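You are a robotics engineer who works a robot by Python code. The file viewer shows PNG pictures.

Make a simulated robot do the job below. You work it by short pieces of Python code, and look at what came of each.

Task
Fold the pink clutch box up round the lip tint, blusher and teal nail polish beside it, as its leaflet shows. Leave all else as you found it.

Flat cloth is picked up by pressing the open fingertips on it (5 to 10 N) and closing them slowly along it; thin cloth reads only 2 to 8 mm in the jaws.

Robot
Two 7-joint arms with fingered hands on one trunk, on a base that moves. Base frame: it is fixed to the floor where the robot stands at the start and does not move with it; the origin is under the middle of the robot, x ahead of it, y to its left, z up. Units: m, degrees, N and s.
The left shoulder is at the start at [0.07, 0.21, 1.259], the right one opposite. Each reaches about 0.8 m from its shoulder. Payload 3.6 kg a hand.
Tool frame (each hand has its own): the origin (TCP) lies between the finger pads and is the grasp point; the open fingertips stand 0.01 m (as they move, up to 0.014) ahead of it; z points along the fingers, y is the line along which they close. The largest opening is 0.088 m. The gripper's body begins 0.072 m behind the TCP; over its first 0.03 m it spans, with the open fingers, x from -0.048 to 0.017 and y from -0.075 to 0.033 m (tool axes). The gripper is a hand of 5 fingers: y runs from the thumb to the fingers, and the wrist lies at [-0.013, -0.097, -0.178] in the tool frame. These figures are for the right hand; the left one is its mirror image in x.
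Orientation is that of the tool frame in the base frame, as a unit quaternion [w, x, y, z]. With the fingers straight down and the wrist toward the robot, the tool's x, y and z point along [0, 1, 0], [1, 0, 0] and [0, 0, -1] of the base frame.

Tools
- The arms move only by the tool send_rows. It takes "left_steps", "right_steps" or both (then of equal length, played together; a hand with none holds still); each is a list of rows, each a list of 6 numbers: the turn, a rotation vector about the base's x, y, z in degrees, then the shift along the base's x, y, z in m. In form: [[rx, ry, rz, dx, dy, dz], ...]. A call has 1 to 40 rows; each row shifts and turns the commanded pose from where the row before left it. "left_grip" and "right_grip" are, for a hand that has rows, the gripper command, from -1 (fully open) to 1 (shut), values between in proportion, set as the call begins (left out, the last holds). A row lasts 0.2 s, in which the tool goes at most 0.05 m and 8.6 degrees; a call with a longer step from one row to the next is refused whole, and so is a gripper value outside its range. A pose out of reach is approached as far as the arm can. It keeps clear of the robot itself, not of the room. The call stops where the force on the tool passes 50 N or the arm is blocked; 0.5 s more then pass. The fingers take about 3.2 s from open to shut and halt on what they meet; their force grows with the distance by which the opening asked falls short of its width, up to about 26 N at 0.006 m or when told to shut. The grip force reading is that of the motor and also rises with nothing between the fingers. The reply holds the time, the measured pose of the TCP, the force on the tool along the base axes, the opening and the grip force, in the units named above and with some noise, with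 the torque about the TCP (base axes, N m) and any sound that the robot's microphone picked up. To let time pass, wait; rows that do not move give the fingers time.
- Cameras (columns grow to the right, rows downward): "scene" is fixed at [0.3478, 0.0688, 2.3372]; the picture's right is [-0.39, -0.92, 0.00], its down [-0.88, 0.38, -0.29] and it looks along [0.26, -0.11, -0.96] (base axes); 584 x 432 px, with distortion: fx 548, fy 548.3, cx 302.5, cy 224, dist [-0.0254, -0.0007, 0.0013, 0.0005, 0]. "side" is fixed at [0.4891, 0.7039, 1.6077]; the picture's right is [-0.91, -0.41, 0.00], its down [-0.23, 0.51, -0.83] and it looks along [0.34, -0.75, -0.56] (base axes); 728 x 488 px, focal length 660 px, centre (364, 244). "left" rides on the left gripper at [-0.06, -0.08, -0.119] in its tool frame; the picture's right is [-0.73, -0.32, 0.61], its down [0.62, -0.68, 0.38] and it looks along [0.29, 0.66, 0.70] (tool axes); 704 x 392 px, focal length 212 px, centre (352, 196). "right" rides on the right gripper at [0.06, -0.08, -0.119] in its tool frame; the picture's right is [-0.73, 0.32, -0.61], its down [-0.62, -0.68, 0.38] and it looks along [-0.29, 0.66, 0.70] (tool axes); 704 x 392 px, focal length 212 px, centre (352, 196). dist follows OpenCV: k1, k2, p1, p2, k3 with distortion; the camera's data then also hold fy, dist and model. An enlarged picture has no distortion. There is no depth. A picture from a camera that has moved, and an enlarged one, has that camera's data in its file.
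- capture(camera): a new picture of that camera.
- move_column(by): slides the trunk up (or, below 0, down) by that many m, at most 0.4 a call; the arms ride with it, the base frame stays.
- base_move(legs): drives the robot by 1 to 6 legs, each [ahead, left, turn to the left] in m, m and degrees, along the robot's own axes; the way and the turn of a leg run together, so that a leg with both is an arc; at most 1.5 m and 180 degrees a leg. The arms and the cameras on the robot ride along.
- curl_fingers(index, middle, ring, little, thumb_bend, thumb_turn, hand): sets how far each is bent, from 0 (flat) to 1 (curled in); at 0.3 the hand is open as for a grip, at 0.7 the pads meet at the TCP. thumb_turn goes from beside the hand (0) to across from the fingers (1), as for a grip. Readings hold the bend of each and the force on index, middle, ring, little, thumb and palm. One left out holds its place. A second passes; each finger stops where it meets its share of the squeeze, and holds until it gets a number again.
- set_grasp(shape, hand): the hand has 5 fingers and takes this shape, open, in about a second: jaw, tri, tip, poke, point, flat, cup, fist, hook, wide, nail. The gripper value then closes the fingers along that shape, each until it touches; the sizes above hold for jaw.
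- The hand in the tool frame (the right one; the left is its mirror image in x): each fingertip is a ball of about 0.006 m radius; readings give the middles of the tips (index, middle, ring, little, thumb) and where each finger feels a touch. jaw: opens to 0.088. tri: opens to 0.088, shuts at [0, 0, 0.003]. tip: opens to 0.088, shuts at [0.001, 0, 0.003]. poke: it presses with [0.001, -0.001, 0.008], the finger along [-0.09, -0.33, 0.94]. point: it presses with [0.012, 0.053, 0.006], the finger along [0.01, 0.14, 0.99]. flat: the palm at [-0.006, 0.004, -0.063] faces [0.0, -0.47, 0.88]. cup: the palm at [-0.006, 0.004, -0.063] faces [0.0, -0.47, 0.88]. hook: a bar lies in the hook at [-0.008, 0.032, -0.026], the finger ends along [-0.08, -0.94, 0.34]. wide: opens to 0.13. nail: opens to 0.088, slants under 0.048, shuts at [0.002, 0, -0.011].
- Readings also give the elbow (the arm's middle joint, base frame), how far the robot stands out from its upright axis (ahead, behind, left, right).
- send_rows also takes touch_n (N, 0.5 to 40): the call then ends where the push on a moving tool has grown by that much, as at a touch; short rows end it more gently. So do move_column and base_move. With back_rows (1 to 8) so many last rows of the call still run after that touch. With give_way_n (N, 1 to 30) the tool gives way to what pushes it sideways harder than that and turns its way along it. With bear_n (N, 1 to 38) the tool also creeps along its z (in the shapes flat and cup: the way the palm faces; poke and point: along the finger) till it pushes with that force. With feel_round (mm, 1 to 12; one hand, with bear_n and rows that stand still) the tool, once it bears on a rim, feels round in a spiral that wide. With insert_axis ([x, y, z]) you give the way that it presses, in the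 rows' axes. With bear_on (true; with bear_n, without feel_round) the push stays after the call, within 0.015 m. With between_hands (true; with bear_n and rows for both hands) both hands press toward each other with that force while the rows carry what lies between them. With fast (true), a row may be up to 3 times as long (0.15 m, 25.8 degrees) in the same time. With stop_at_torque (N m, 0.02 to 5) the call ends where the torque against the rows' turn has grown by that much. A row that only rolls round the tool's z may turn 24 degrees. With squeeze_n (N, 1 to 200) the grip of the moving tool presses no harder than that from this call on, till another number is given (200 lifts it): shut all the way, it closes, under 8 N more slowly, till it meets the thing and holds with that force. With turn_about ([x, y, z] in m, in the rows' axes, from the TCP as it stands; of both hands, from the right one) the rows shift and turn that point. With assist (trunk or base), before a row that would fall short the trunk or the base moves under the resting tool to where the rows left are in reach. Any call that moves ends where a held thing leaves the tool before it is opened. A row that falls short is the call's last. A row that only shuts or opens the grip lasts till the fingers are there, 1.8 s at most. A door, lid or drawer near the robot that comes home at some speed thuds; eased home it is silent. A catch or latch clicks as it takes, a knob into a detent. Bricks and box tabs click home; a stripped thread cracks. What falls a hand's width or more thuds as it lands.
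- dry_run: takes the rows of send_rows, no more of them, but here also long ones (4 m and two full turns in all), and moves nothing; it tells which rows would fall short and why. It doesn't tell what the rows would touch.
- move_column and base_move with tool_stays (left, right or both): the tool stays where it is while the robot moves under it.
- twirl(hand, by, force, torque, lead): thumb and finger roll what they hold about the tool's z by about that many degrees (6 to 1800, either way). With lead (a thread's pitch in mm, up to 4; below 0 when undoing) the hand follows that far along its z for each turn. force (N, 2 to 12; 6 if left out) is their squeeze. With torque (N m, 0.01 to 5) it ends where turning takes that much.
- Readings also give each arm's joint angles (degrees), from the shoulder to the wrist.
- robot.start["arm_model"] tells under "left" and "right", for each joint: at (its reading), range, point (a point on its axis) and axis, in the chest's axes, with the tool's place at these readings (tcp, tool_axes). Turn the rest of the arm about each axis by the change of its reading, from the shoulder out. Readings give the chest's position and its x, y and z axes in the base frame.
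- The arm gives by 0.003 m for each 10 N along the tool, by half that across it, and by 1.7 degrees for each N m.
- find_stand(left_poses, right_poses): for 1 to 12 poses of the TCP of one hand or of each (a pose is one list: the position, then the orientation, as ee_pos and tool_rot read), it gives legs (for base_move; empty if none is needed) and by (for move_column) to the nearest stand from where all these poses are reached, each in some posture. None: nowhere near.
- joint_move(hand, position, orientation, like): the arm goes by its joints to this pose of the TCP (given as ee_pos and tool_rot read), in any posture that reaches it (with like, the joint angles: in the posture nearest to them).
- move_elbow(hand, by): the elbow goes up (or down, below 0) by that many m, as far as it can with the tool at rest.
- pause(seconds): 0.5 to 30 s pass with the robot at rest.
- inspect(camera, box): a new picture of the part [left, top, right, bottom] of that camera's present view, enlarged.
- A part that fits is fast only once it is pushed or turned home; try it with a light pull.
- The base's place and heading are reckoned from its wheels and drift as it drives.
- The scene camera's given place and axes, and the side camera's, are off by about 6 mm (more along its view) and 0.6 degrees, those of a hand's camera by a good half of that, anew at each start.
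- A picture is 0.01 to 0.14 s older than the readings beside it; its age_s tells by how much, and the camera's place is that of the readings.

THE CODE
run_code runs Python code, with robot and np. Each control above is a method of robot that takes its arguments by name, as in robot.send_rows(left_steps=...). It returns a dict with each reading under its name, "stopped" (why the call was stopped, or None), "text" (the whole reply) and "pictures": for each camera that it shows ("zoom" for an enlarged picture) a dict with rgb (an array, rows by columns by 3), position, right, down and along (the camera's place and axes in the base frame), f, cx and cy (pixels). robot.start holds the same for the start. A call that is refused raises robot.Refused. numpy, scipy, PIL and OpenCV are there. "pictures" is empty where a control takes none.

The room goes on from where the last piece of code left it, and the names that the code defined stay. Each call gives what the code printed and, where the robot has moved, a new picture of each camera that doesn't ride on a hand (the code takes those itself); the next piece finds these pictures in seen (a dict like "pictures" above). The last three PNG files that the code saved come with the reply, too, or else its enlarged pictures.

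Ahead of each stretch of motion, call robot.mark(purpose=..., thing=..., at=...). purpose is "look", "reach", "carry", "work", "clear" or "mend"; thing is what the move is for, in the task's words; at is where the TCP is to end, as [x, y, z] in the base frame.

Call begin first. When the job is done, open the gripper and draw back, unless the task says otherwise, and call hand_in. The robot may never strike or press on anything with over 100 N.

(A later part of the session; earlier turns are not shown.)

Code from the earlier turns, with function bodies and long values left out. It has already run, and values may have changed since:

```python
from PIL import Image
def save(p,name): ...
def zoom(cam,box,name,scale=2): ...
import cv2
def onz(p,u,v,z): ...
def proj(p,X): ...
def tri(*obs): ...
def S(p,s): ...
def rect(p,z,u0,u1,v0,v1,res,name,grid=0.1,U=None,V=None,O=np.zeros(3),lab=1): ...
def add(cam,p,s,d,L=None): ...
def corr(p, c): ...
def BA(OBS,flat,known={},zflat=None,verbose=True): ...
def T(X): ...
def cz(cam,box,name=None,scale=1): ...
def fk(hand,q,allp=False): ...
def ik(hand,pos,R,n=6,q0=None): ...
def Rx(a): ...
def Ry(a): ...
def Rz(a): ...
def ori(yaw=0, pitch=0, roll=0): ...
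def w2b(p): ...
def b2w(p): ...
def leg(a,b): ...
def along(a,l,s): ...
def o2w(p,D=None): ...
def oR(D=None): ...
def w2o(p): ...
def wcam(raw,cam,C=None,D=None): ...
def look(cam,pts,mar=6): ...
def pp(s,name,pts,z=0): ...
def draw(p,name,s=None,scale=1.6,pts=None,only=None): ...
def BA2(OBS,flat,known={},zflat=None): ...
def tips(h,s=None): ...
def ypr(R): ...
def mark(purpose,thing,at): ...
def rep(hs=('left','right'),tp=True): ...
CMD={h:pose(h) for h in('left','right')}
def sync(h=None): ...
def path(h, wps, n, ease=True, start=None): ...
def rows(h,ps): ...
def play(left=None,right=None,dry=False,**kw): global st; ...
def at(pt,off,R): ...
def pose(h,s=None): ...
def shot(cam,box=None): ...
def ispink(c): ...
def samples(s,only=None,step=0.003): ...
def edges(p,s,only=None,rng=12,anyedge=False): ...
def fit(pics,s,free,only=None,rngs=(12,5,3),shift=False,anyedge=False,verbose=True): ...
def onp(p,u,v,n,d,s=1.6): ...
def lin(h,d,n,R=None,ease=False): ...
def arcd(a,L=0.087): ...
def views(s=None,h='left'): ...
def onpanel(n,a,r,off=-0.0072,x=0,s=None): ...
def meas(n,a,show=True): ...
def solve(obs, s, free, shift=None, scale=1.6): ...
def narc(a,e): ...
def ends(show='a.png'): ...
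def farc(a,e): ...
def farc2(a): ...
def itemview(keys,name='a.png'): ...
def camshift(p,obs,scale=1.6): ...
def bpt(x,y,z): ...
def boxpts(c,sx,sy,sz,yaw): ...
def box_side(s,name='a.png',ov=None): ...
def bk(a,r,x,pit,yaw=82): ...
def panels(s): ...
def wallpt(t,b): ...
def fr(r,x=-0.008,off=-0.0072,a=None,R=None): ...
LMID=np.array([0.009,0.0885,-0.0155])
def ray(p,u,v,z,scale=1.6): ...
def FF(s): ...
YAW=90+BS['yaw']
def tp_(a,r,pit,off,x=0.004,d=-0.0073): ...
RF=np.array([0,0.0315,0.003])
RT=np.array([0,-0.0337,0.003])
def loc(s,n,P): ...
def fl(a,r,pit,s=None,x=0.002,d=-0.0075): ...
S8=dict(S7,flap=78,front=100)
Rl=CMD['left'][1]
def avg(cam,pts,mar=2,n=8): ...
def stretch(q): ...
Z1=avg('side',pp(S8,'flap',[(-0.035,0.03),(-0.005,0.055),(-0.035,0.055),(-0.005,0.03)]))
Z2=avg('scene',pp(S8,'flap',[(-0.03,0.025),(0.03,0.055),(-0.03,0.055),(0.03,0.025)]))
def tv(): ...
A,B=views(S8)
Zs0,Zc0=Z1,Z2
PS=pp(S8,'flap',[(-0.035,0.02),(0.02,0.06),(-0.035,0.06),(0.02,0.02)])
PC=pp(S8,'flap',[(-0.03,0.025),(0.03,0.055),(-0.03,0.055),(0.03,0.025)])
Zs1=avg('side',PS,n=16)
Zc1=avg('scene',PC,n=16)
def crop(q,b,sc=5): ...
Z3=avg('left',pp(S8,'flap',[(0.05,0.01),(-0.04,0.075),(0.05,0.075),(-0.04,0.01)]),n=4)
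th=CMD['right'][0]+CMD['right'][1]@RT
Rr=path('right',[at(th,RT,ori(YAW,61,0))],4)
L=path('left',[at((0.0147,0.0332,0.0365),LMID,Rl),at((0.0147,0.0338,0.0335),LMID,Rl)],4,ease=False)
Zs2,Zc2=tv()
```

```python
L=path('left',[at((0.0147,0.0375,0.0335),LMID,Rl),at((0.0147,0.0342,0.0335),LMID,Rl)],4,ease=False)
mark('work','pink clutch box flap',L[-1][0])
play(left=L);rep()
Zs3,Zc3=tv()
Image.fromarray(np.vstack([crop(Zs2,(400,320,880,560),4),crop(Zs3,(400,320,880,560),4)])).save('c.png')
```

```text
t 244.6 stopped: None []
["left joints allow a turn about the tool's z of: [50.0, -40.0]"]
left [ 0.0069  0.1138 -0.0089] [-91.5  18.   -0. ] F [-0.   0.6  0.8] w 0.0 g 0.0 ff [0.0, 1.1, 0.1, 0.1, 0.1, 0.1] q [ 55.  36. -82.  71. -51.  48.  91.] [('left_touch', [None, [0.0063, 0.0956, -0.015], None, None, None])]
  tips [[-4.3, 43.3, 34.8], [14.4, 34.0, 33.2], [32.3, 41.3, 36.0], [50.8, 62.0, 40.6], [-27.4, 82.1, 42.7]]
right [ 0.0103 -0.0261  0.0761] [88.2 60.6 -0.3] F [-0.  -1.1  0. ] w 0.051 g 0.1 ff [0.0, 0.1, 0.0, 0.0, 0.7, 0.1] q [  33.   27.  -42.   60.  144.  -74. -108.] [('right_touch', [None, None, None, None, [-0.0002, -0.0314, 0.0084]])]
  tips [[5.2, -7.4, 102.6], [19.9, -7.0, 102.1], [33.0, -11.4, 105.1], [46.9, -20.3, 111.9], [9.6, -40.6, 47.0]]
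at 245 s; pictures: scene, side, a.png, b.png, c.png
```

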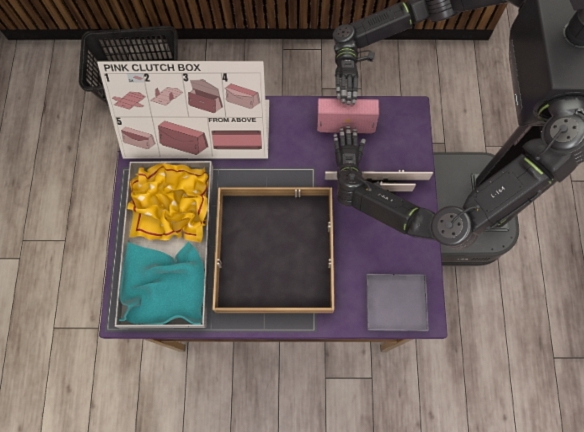

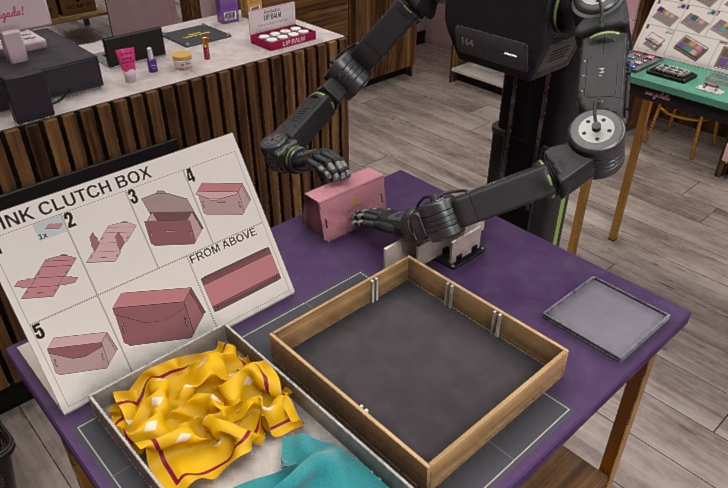

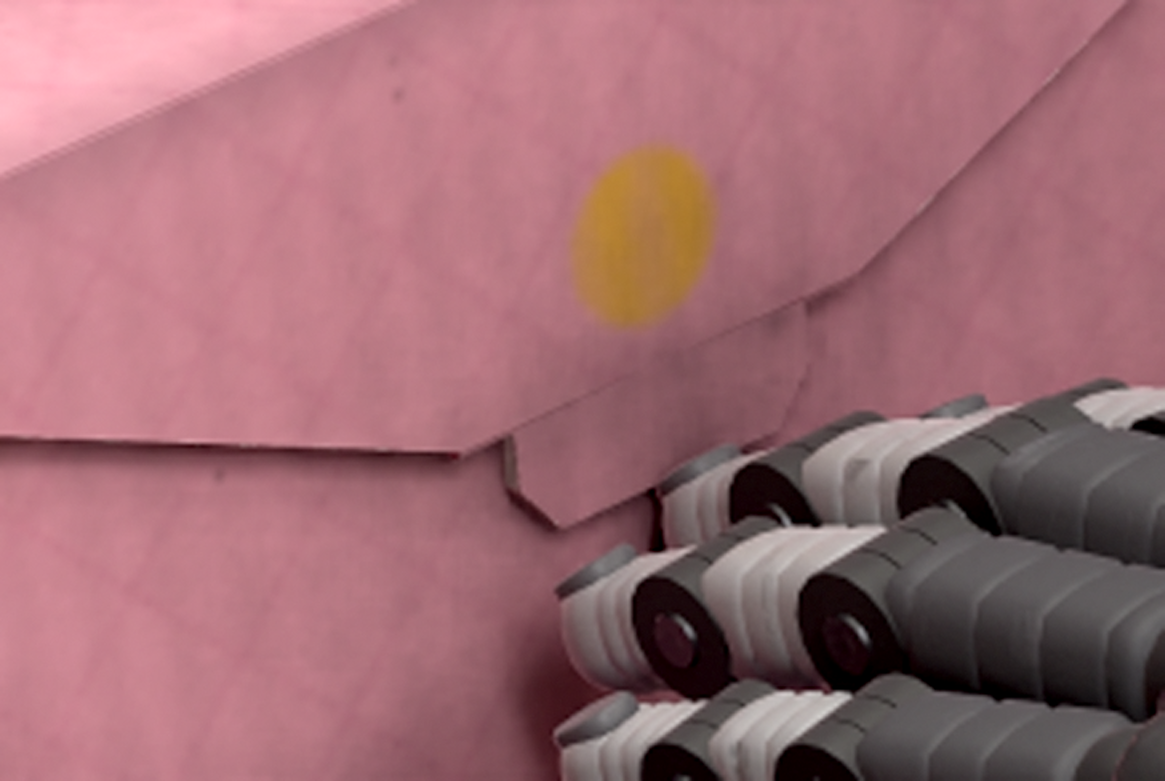

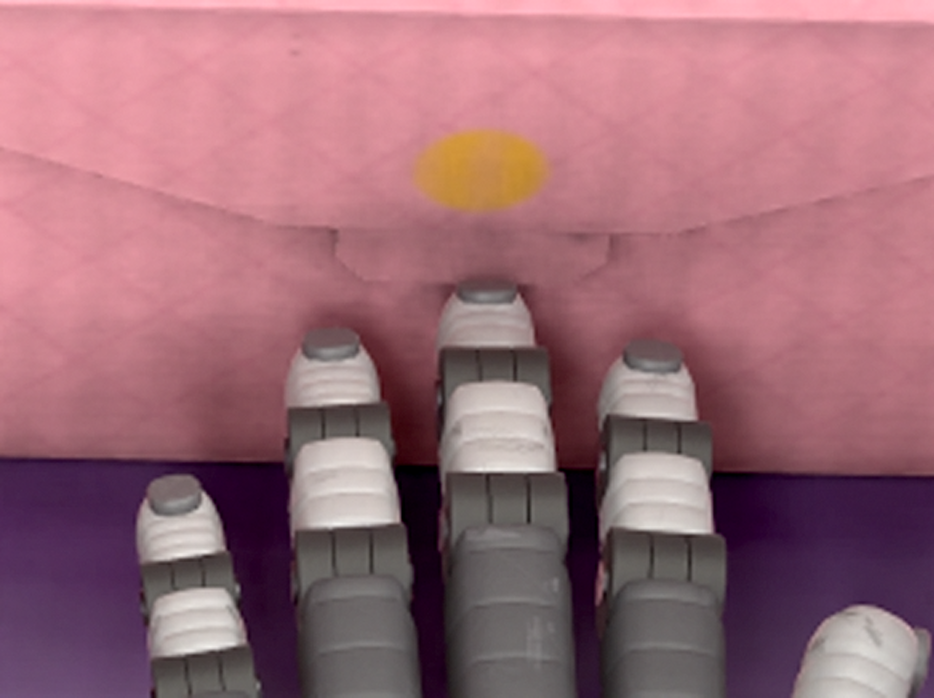

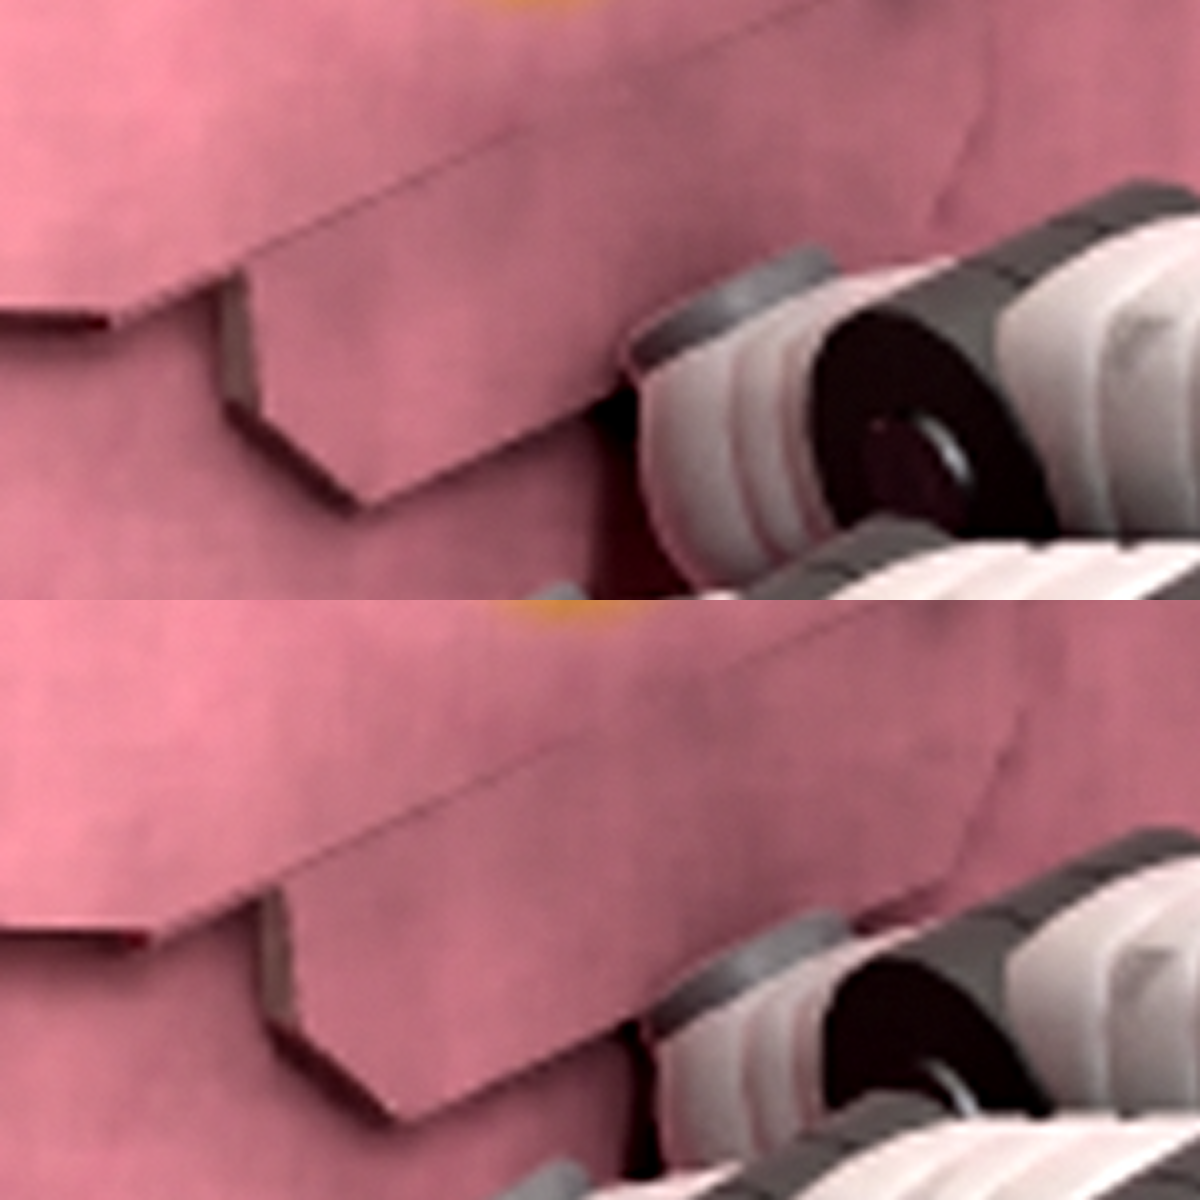

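```python
A0,B0=views(S8)
L=path('left',[at((0.0147,0.0324,0.0425),LMID,Rl)],5,ease=False)
mark('work','pink clutch box flap',L[-1][0])
play(left=L);rep()
Zs4,Zc4=tv()
A,B=views(S8);draw(A,'c.png')
```

```text
t 246.2 stopped: None []
["left joints allow a turn about the tool's z of: [50.0, -40.0]"]
left [ 0.0083  0.113  -0.0003] [-91.4  18.   -0.1] F [-0.   1.2 -0.7] w 0.0 g 0.2 ff [0.1, 2.2, 0.0, 0.1, 0.0, 0.0] q [ 56.  36. -83.  72. -52.  48.  93.] [('left_touch', [None, [0.0076, 0.0933, -0.0156], None, None, None])]
  tips [[-2.8, 42.5, 43.4], [15.3, 33.6, 41.8], [33.9, 40.5, 44.5], [52.3, 61.3, 49.2], [-25.9, 81.2, 51.3]]
right [ 0.0105 -0.0266  0.0763] [88.2 60.6 -0.3] F [-0.2 -2.3  1.4] w 0.0509 g 0.1 ff [0.0, 0.0, 0.1, 0.0, 2.3, 0.0] q [  33.   27.  -42.   60.  144.  -74. -108.] [('right_touch', [None, None, None, None, [-0.0012, -0.0321, 0.0069]])]
  tips [[5.4, -7.8, 102.8], [20.0, -7.5, 102.3], [33.2, -11.8, 105.3], [47.1, -20.8, 112.1], [9.8, -41.1, 47.2]]
at 246 s; pictures: scene, side, a.png, b.png, c.png
```

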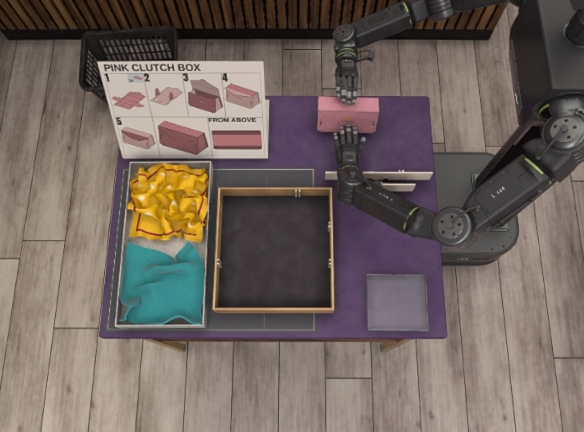

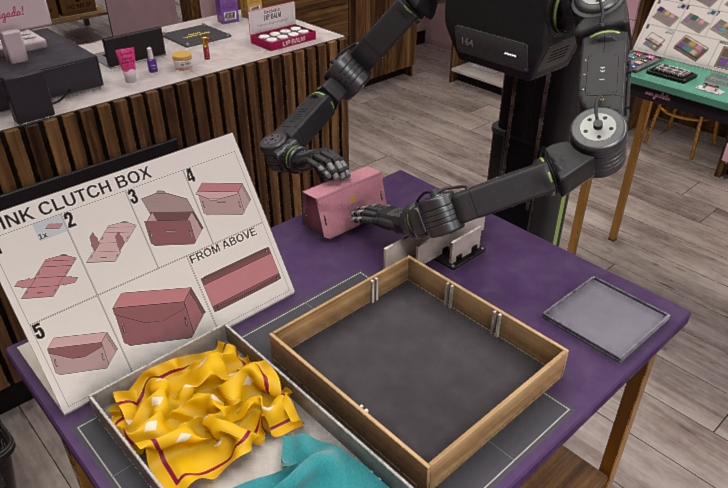

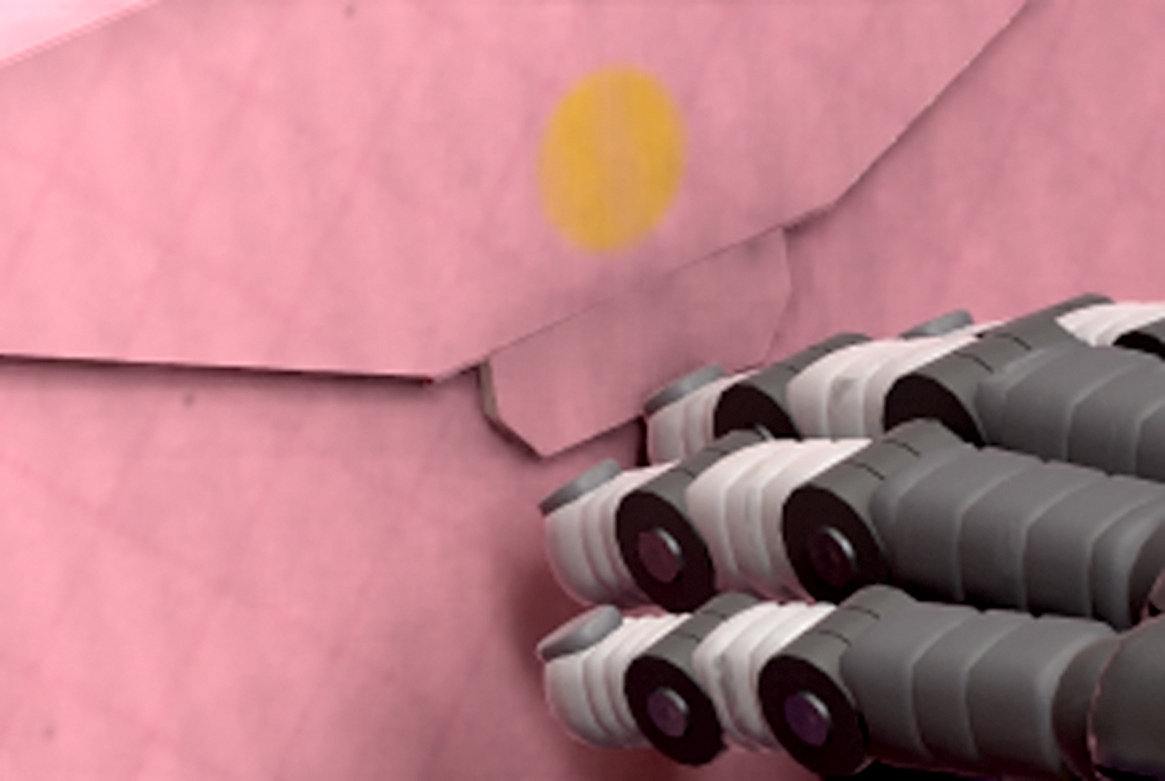

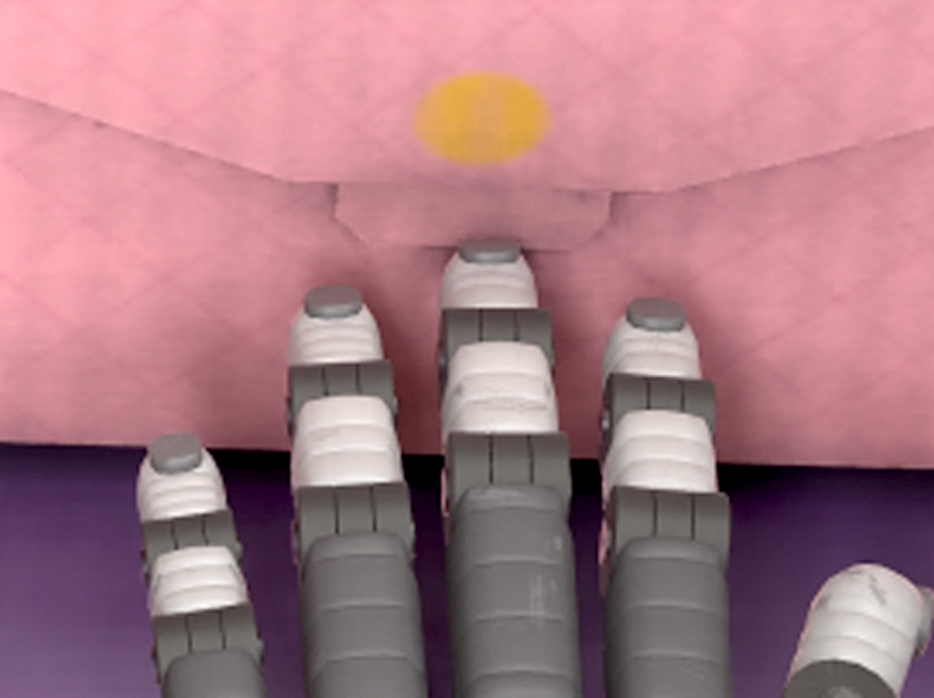

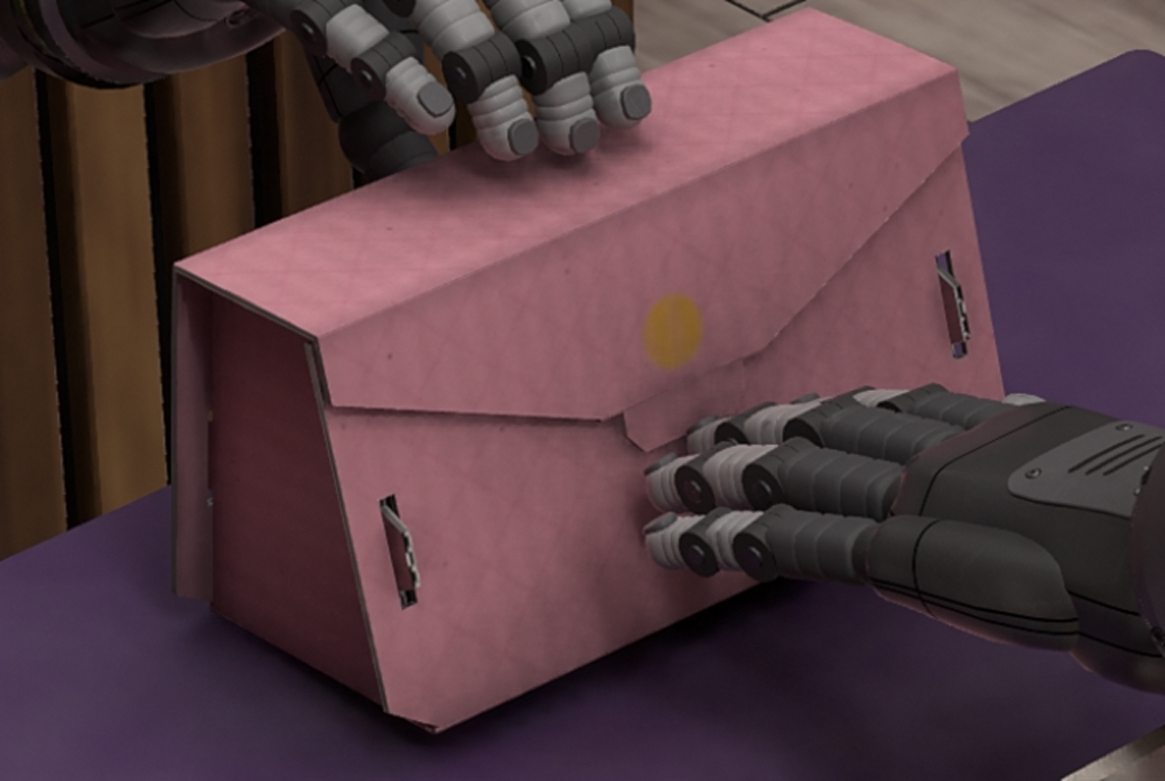

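```python
Sx=dict(S8,flap=78,back=100,top=80,y=-0.005,yaw=-3)
Sx,_=fit([A0,B0],Sx,['x','y','yaw'],only=['front','back','top','flap'],rngs=(20,12,5,3))
c=pp(Sx,'top',[(0.003,0.003)],-0.0125)[0];print(c)
RR=ori(90+Sx['yaw'],50,0)
Rr=[CMD['right']]*2+path('right',[at(c,RF,RR)],5)
L=path('left',[at((0.0147,0.0342,0.0325),LMID,Rl)],4);L+=[L[-1]]*3
mark('mend','pink clutch box flap tongue',Rr[-1][0])
play(left=L,right=Rr);rep()
A,B=views(S8);S9,_=fit([A,B],Sx,['x','y','yaw'],only=['front','back','top','flap'],rngs=(20,12,5,3))
draw(A,'a.png',S9,pts=np.vstack([tips('right'),tips('left')]));draw(B,'b.png',S9,pts=tips('right'))
print(loc(S9,'top',tips('right')),loc(S9,'front',tips('left')[1]))
```

```text
n [134, 155] med 0.83 {'x': 0.0165, 'y': -0.0059, 'yaw': -2.8547} shift []
[ 0.0125 -0.0252  0.1014]
t 248.3 stopped: None []
["left joints allow a turn about the tool's z of: [50.0, -40.0]", "right joints allow a turn about the tool's z of: [100.0, -20.0]"]
left [ 0.0074  0.1127 -0.0085] [-91.4  18.   -0.1] F [ 0.4 -0.6 -0.3] w 0.0 g 0.0 ff [0.0, 0.0, 0.0, 0.0, 0.0, 0.1] q [ 55.  36. -83.  71. -51.  48.  91.] []
  tips [[-3.6, 42.1, 35.2], [14.8, 32.9, 34.8], [33.1, 40.2, 36.3], [51.5, 60.9, 41.0], [-26.8, 80.8, 43.1]]
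right [ 0.0105 -0.0468  0.078 ] [86.8 49.7 -0.4] F [-0.1  1.4  0.3] w 0.0536 g 0.0 ff [0.0, 0.0, 0.0, 0.0, 0.0, 0.0] q [  33.   34.  -44.   70.  137.  -66. -100.] []
  tips [[6.1, -23.3, 100.5], [20.7, -23.4, 99.9], [33.8, -27.5, 103.6], [47.5, -35.3, 111.9], [9.1, -65.6, 51.3]]
n [137, 164] med 1.17 {'x': 0.0153, 'y': -0.0082, 'yaw': -2.7084} shift []
[[ 0.0085  0.007  -0.0116]
 [-0.0061  0.0075 -0.011 ]
 [-0.0193  0.0041 -0.0147]
 [-0.0334 -0.0031 -0.023 ]
 [ 0.0035 -0.0351  0.0375]] [-0.0025  0.033  -0.009 ]
at 248 s; pictures: scene, side, a.png, b.png
```

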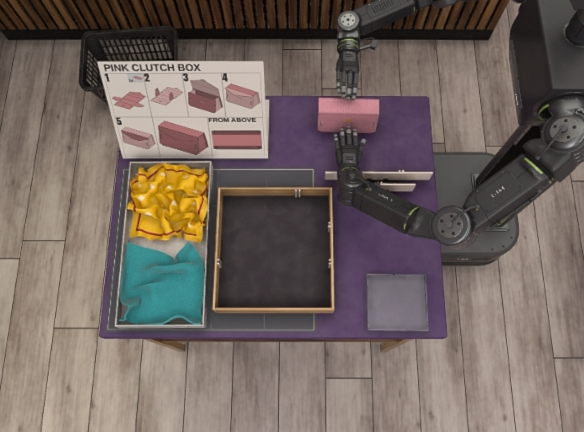

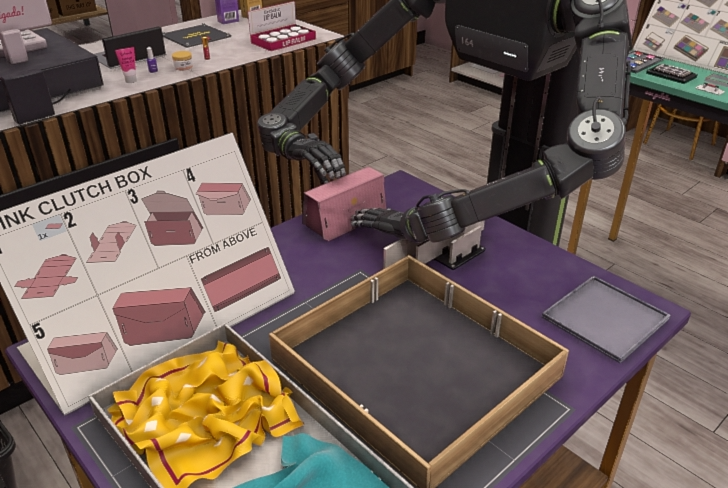

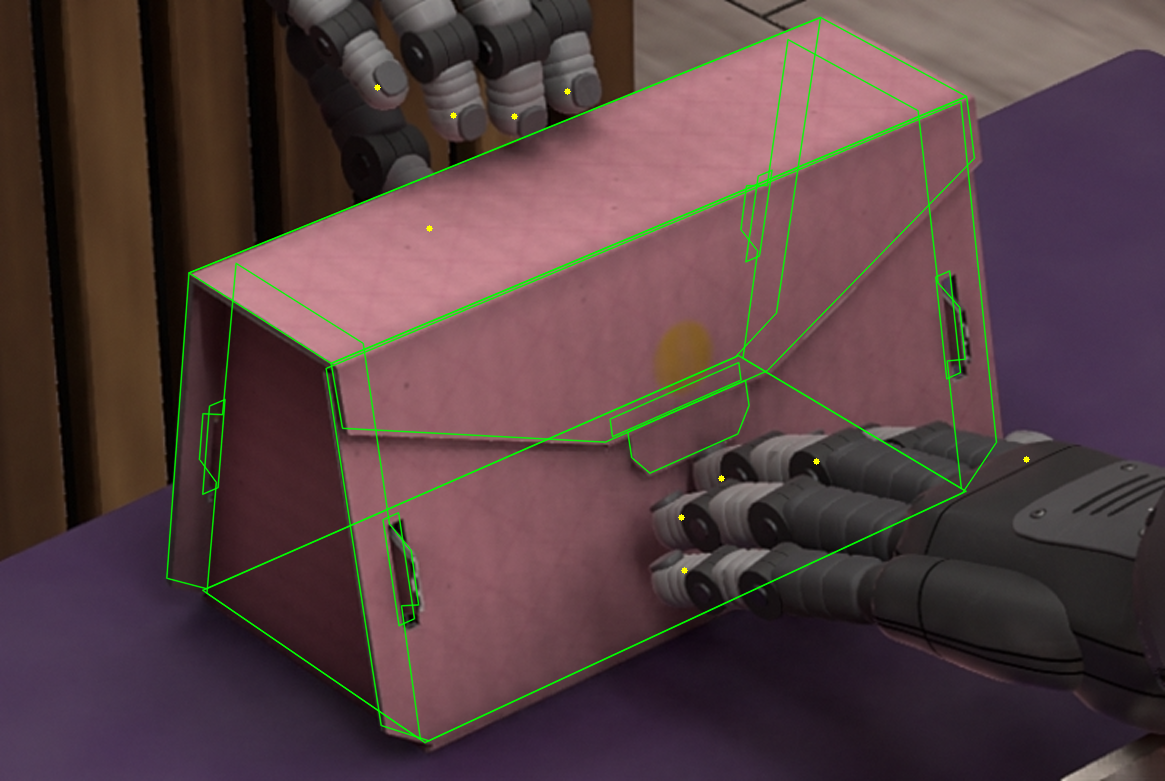

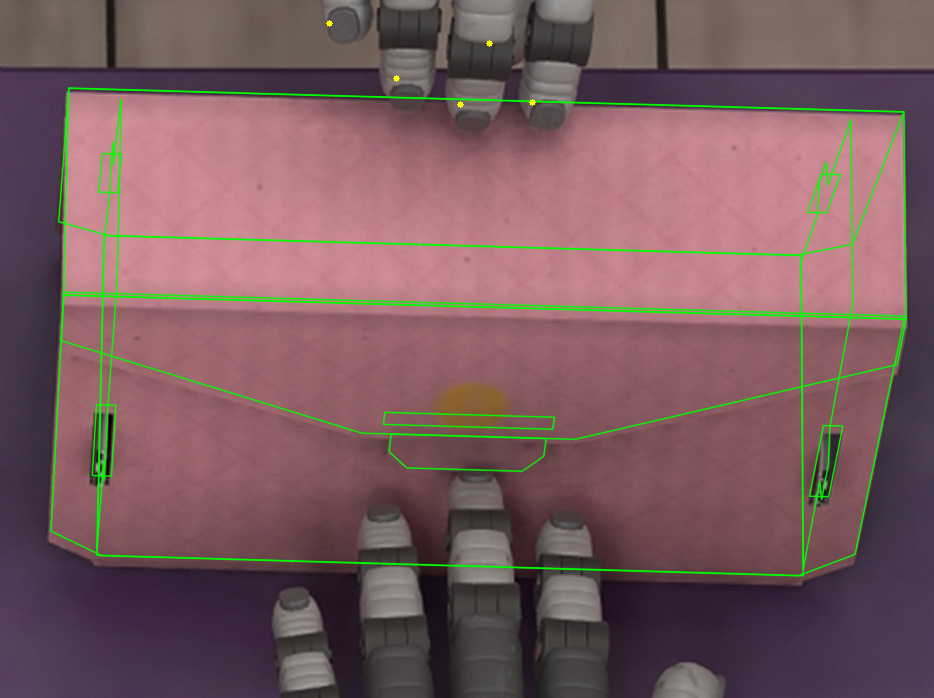

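```python
S9.update(y=-0.0064,x=0.0158)
c=pp(S9,'top',[(0.003,0.037)],-0.0115)[0];print(c)
Rr=path('right',[at(c+[0,-0.015,0.002],RF,RR),at(c,RF,ori(90+S9['yaw'],44,0))],4)
L=path('left',[at((0.0155,0.060,0.033),LMID,Rl)],4)
mark('mend','pink clutch box top',Rr[-1][0])
play(left=L,right=Rr)
play(right=lin('right',(0,0,-0.012),6),touch_n=8);rep()
A,B=views(S8);draw(A,'c.png');tv();
```

```text
[0.0135 0.0083 0.1004]
t 251.5 stopped: stopped in row 6 (right hand): the force on the tool changed by as much as was asked; the commanded pose now lies on the row's line, as far along as the tool got []
["right joints allow a turn about the tool's z of: [50.0, -60.0]", "stopped in row 6 (right hand): the force on the tool changed by as much as was asked; the commanded pose now lies on the row's line, as far along as the tool got"]
left [ 0.0084  0.1377 -0.0079] [-91.4  17.2  -0.2] F [ 0.6 -2.3  0.9] w 0.0 g 0.0 ff [0.1, 0.0, 0.0, 0.1, 2.9, 0.0] q [ 55.  38. -82.  70. -51.  50.  90.] [('left_touch', [None, None, None, None, [-0.0082, -0.0261, -0.0733]])]
  tips [[-2.6, 66.5, 34.8], [15.8, 57.4, 34.2], [34.1, 64.6, 35.8], [52.5, 85.2, 40.7], [-25.2, 105.1, 43.7]]
right [ 0.0106 -0.0146  0.0762] [87.1 44.  -0.5] F [0.1 0.2 2.5] w 0.0502 g 2.3 ff [1.1, 0.8, 0.3, 0.0, 1.4, 0.0] q [ 37.  34. -50.  75. 132. -59. -94.] [('right_touch', [[0.0045, 0.0285, 0.0069], [-0.0086, 0.0291, 0.0066], [-0.0233, 0.0243, 0.0044], None, [0.0005, -0.0296, 0.0072]])]
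  tips [[7.0, 10.4, 95.7], [21.3, 9.8, 97.0], [34.4, 5.1, 97.1], [46.5, -3.7, 103.4], [9.7, -36.7, 52.1]]
at 251 s; pictures: scene, side, c.png, a.png, b.png
```

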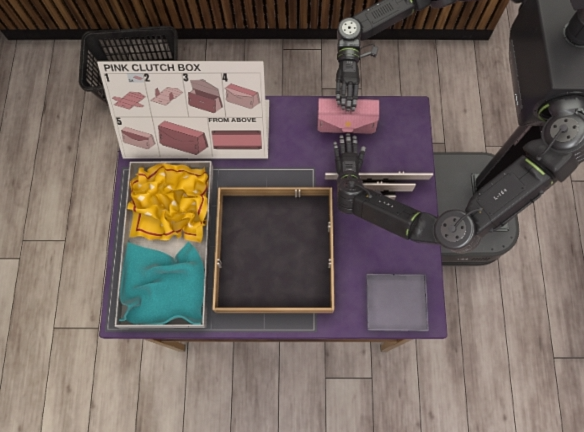

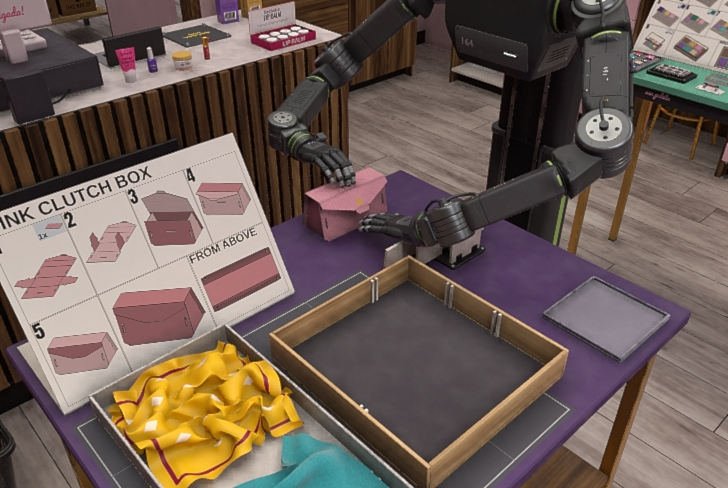

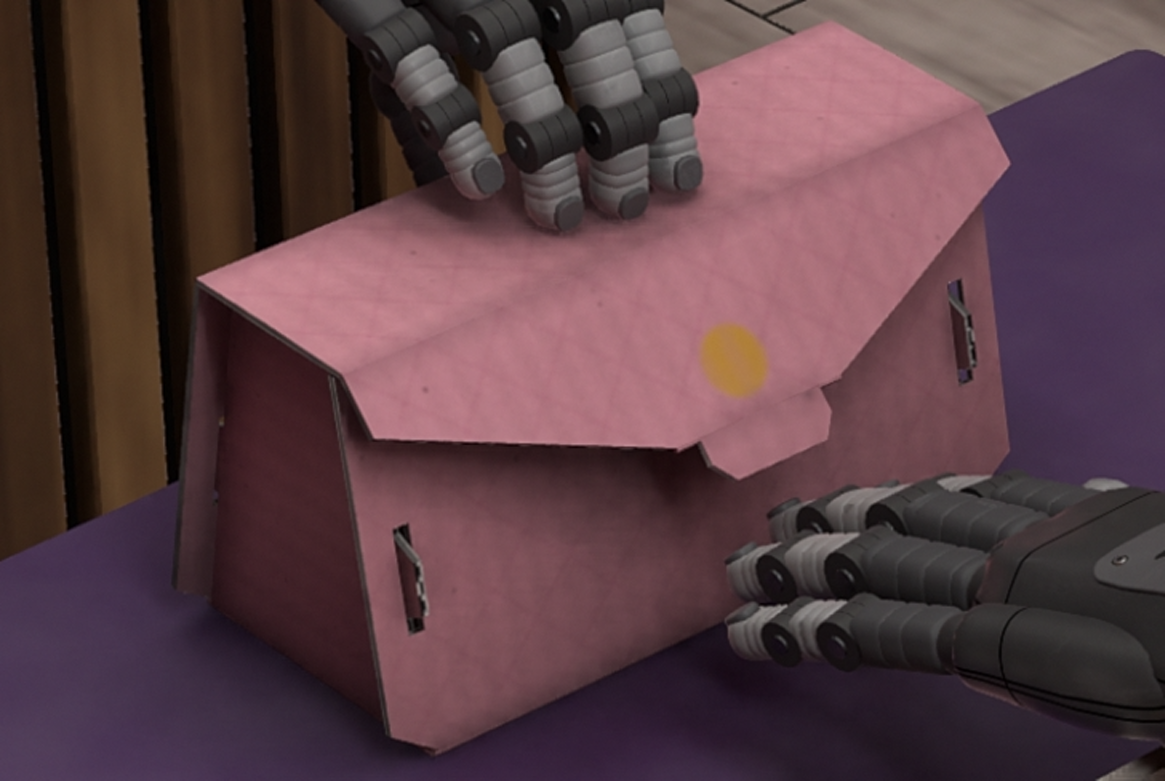

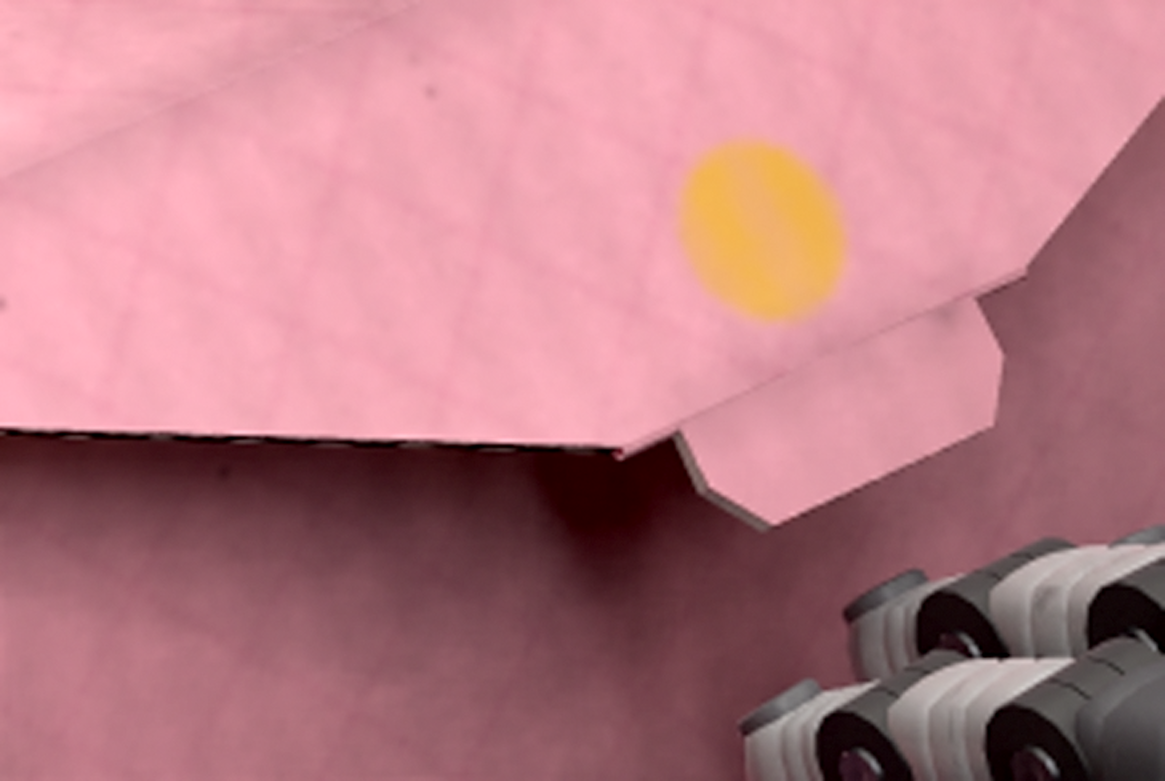

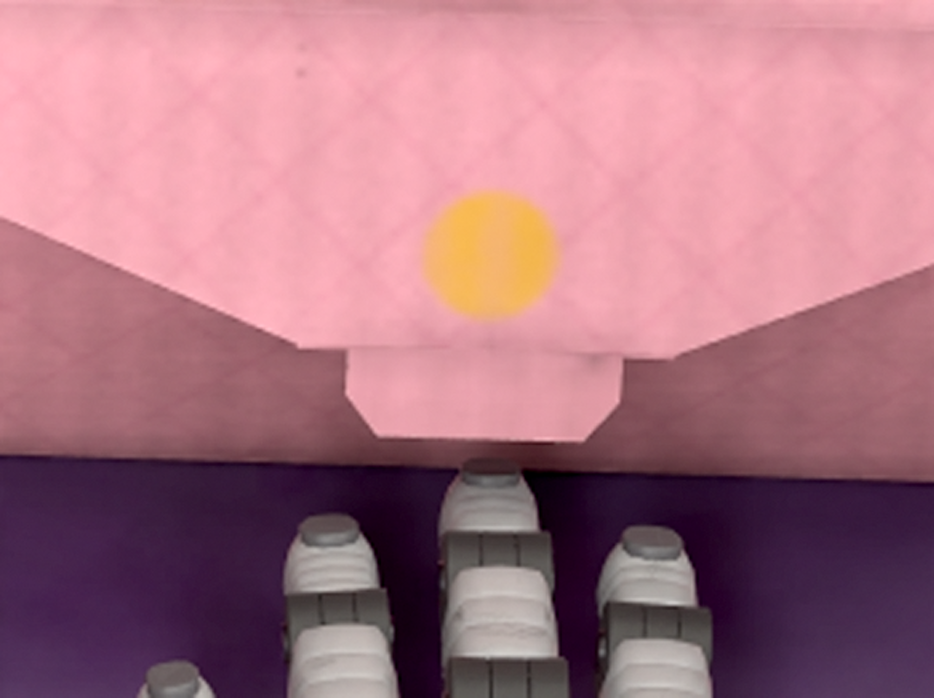

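```python
PR=[(-0.22,0.17,0),(0.1,0.17,0),(-0.22,0.26,0),(0.1,0.26,0),(-0.22,0.17,0.07),(0.1,0.17,0.07)]
Z1=look('side',PR,5);draw(Z1,'a.png',pts=[(0.085,0.178,0.054),(-0.21,0.178,0.054),(0.085,0.178,0.0)]);Z2=look('scene',PR,5);draw(Z2,'b.png',pts=[(0.085,0.178,0.054),(-0.21,0.178,0.054)])
def cmp_start(cam,pts,mar=8,sc=4):
    p=shot(cam);uv=proj(p,np.array(pts,float));lo=(uv.min(0)-mar).astype(int);hi=(uv.max(0)+mar).astype(int)
    a=np.asarray(robot.start['pictures'][cam]['rgb'])[lo[1]:hi[1],lo[0]:hi[0]];b=np.asarray(p['rgb'])[lo[1]:hi[1],lo[0]:hi[0]]
    return cv2.resize(np.vstack([a,b]).astype(np.uint8),None,fx=sc,fy=sc,interpolation=cv2.INTER_CUBIC)
i1=cmp_start('side',PR);i2=cmp_start('scene',PR);H=max(i1.shape[0],i2.shape[0])
Image.fromarray(np.hstack([np.pad(i,((0,H-i.shape[0]),(0,0),(0,0))) for i in(i1,i2)])).save('c.png')
```

```text
at 251 s; pictures: a.png, b.png, c.png
```

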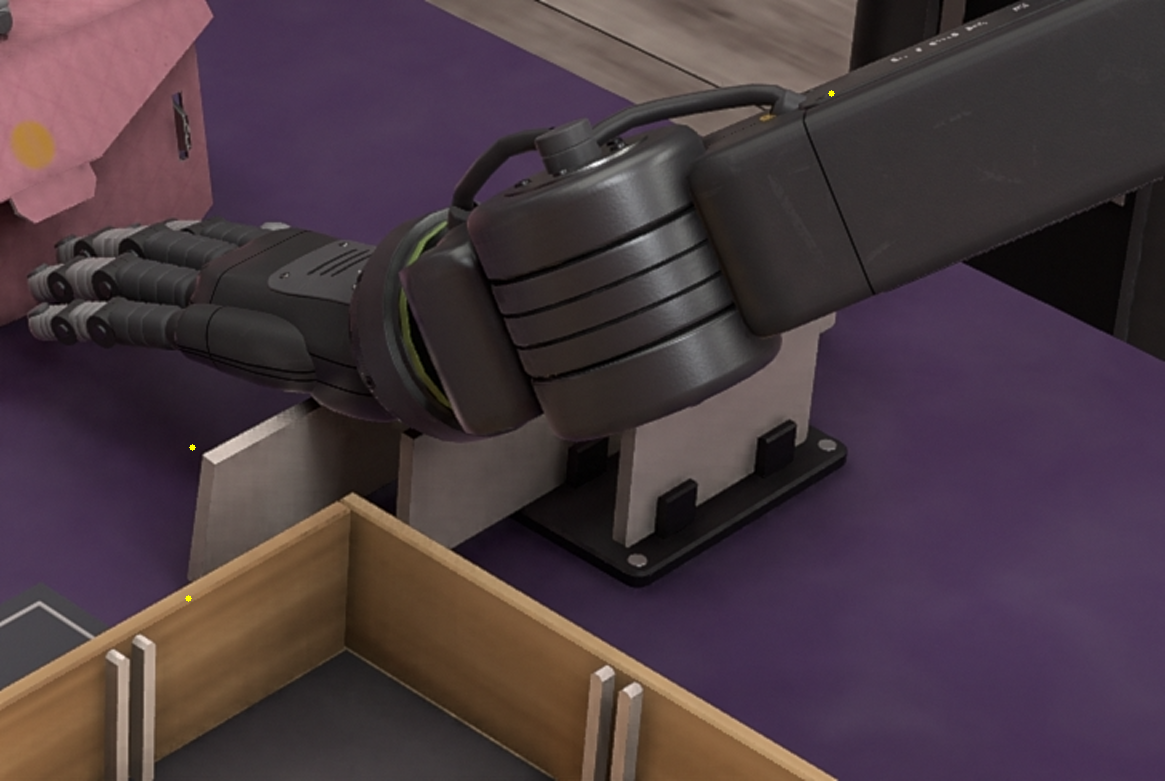

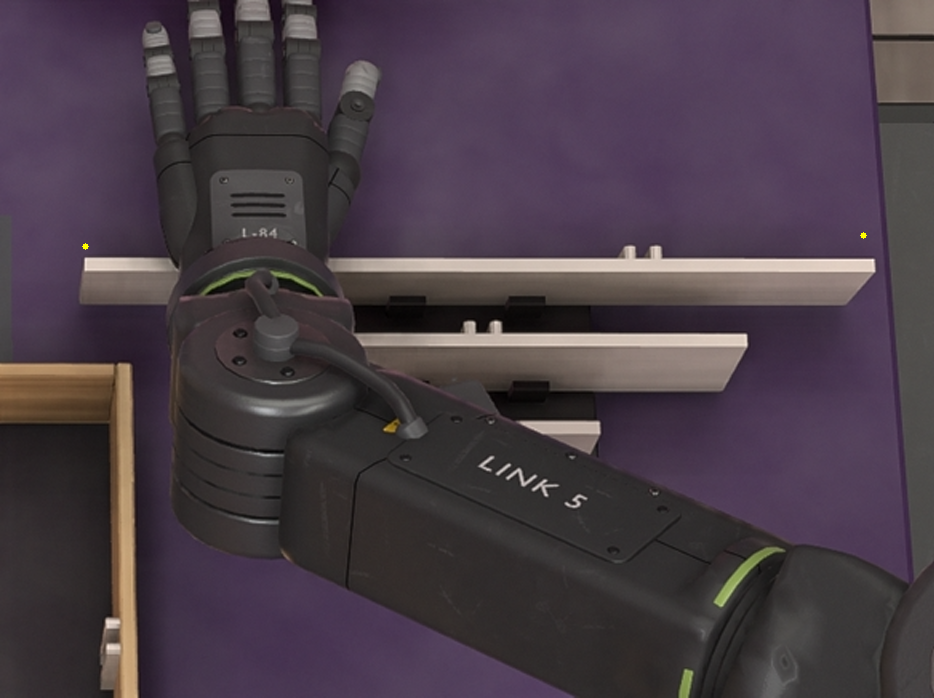

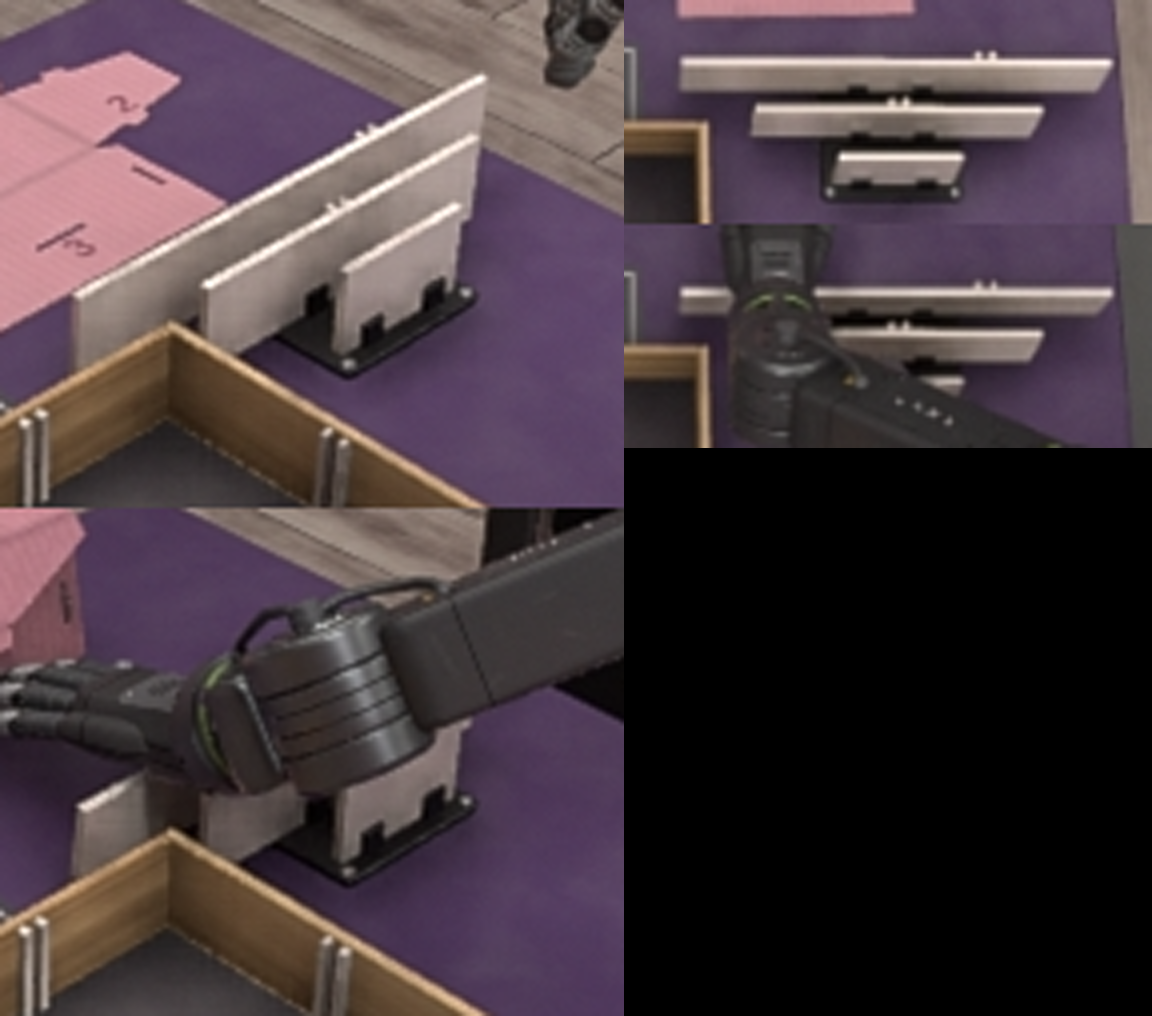

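```python
S10=solve([(A,'top',(-0.085,0,-0.00075),198,277),(A,'top',(0.085,0,-0.00075),833,22),(A,'flap',(-0.085,0,-0.00075),344,374),(A,'flap',(0.085,0,-0.00075),983,106),(A,'flap',(-0.085,0.014,-0.00075),375,438),(A,'flap',(0.085,0.014,-0.00075),1010,164),(A,'flap',(-0.022,0.0403,-0.00075),680,448),(A,'flap',(0.022,0.0403,-0.00075),840,376),(A,'front',(0.085,0.01,-0.00075),391,736),(A,'front',(0.075,0,-0.00075),436,752),(A,'tongue',(-0.012,0.0107,-0.00075),740,477),(A,'tongue',(0.012,0.0107,-0.00075),828,438)],dict(S9,flap=46,tongue=6),['x','y','yaw','top','flap','tongue'])
sync()
LN=np.array([0.009,0.0953,-0.0163])
YW=90+S10['yaw']
RF2=np.array([0,0.0395,0.003]);RT2=np.array([0,-0.041,0.002])
So=dict(S10,top=47)
c0=tips('right')[:2].mean(0);c0[0]=0.0125
cf=pp(So,'flap',[(0.003,0.027)],-0.013)[0];print(c0,cf,pp(So,'flap',[(0,0)]))
W=[at(c0+[0,-0.004,0.012],RF2,ori(YW,42,0)),at(c0+[0,-0.006,0.028],RF2,ori(YW,32,0)),at((cf[0],0.022,0.130),RF2,ori(YW,18,0)),at(cf,RF2,ori(YW,8,0))]
Rr=path('right',W,10)
for p,R in Rr: print((p+R@RF2).round(4),(p+R@RT2).round(4))
L=path('left',[at((0.0165,0.056,0.036),LMID,ori(YW-180,10,0))],3);L+=[L[-1]]*7
play(left=L,right=Rr,dry=True)
```

```text
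{'x': 0.0166, 'y': -0.0032, 'yaw': -2.8591, 'top': 80.179, 'flap': 46.6106, 'tongue': -1.8859} [] res 4.2
[0.0125 0.0101 0.0963] [0.0159 0.0431 0.1208] [[0.0174 0.0137 0.1145]]
[0.0125 0.0061 0.1084] [ 0.0095 -0.0544  0.0554]
[0.0125 0.0042 0.1151] [ 0.0094 -0.0591  0.0654]
[0.0125 0.0036 0.1212] [ 0.0092 -0.0629  0.0759]
[0.0126 0.0047 0.1255] [ 0.0091 -0.0649  0.0853]
[0.0138 0.0093 0.1291] [ 0.0102 -0.0633  0.0945]
[0.0153 0.0161 0.131 ] [ 0.0115 -0.059   0.1022]
[0.0159 0.023  0.1296] [ 0.012  -0.054   0.1065]
[0.0159 0.0303 0.1267] [ 0.012  -0.0481  0.1089]
[0.0159 0.0375 0.1237] [ 0.0119 -0.0418  0.1102]
[0.0159 0.0431 0.1208] [ 0.0119 -0.0366  0.1106]
every row is in reach
left fingertips at the last pose, as now bent (base frame): [[0.928, -0.335, 0.899], [0.943, -0.321, 0.897], [0.944, -0.301, 0.899], [0.934, -0.276, 0.906], [0.885, -0.34, 0.911]]
right fingertips at the last pose, as now bent (base frame): [[0.963, -0.339, 0.978], [0.968, -0.326, 0.978], [0.977, -0.315, 0.98], [0.985, -0.304, 0.991], [1.023, -0.361, 0.97]]
at 251 s; pictures: scene, side
```

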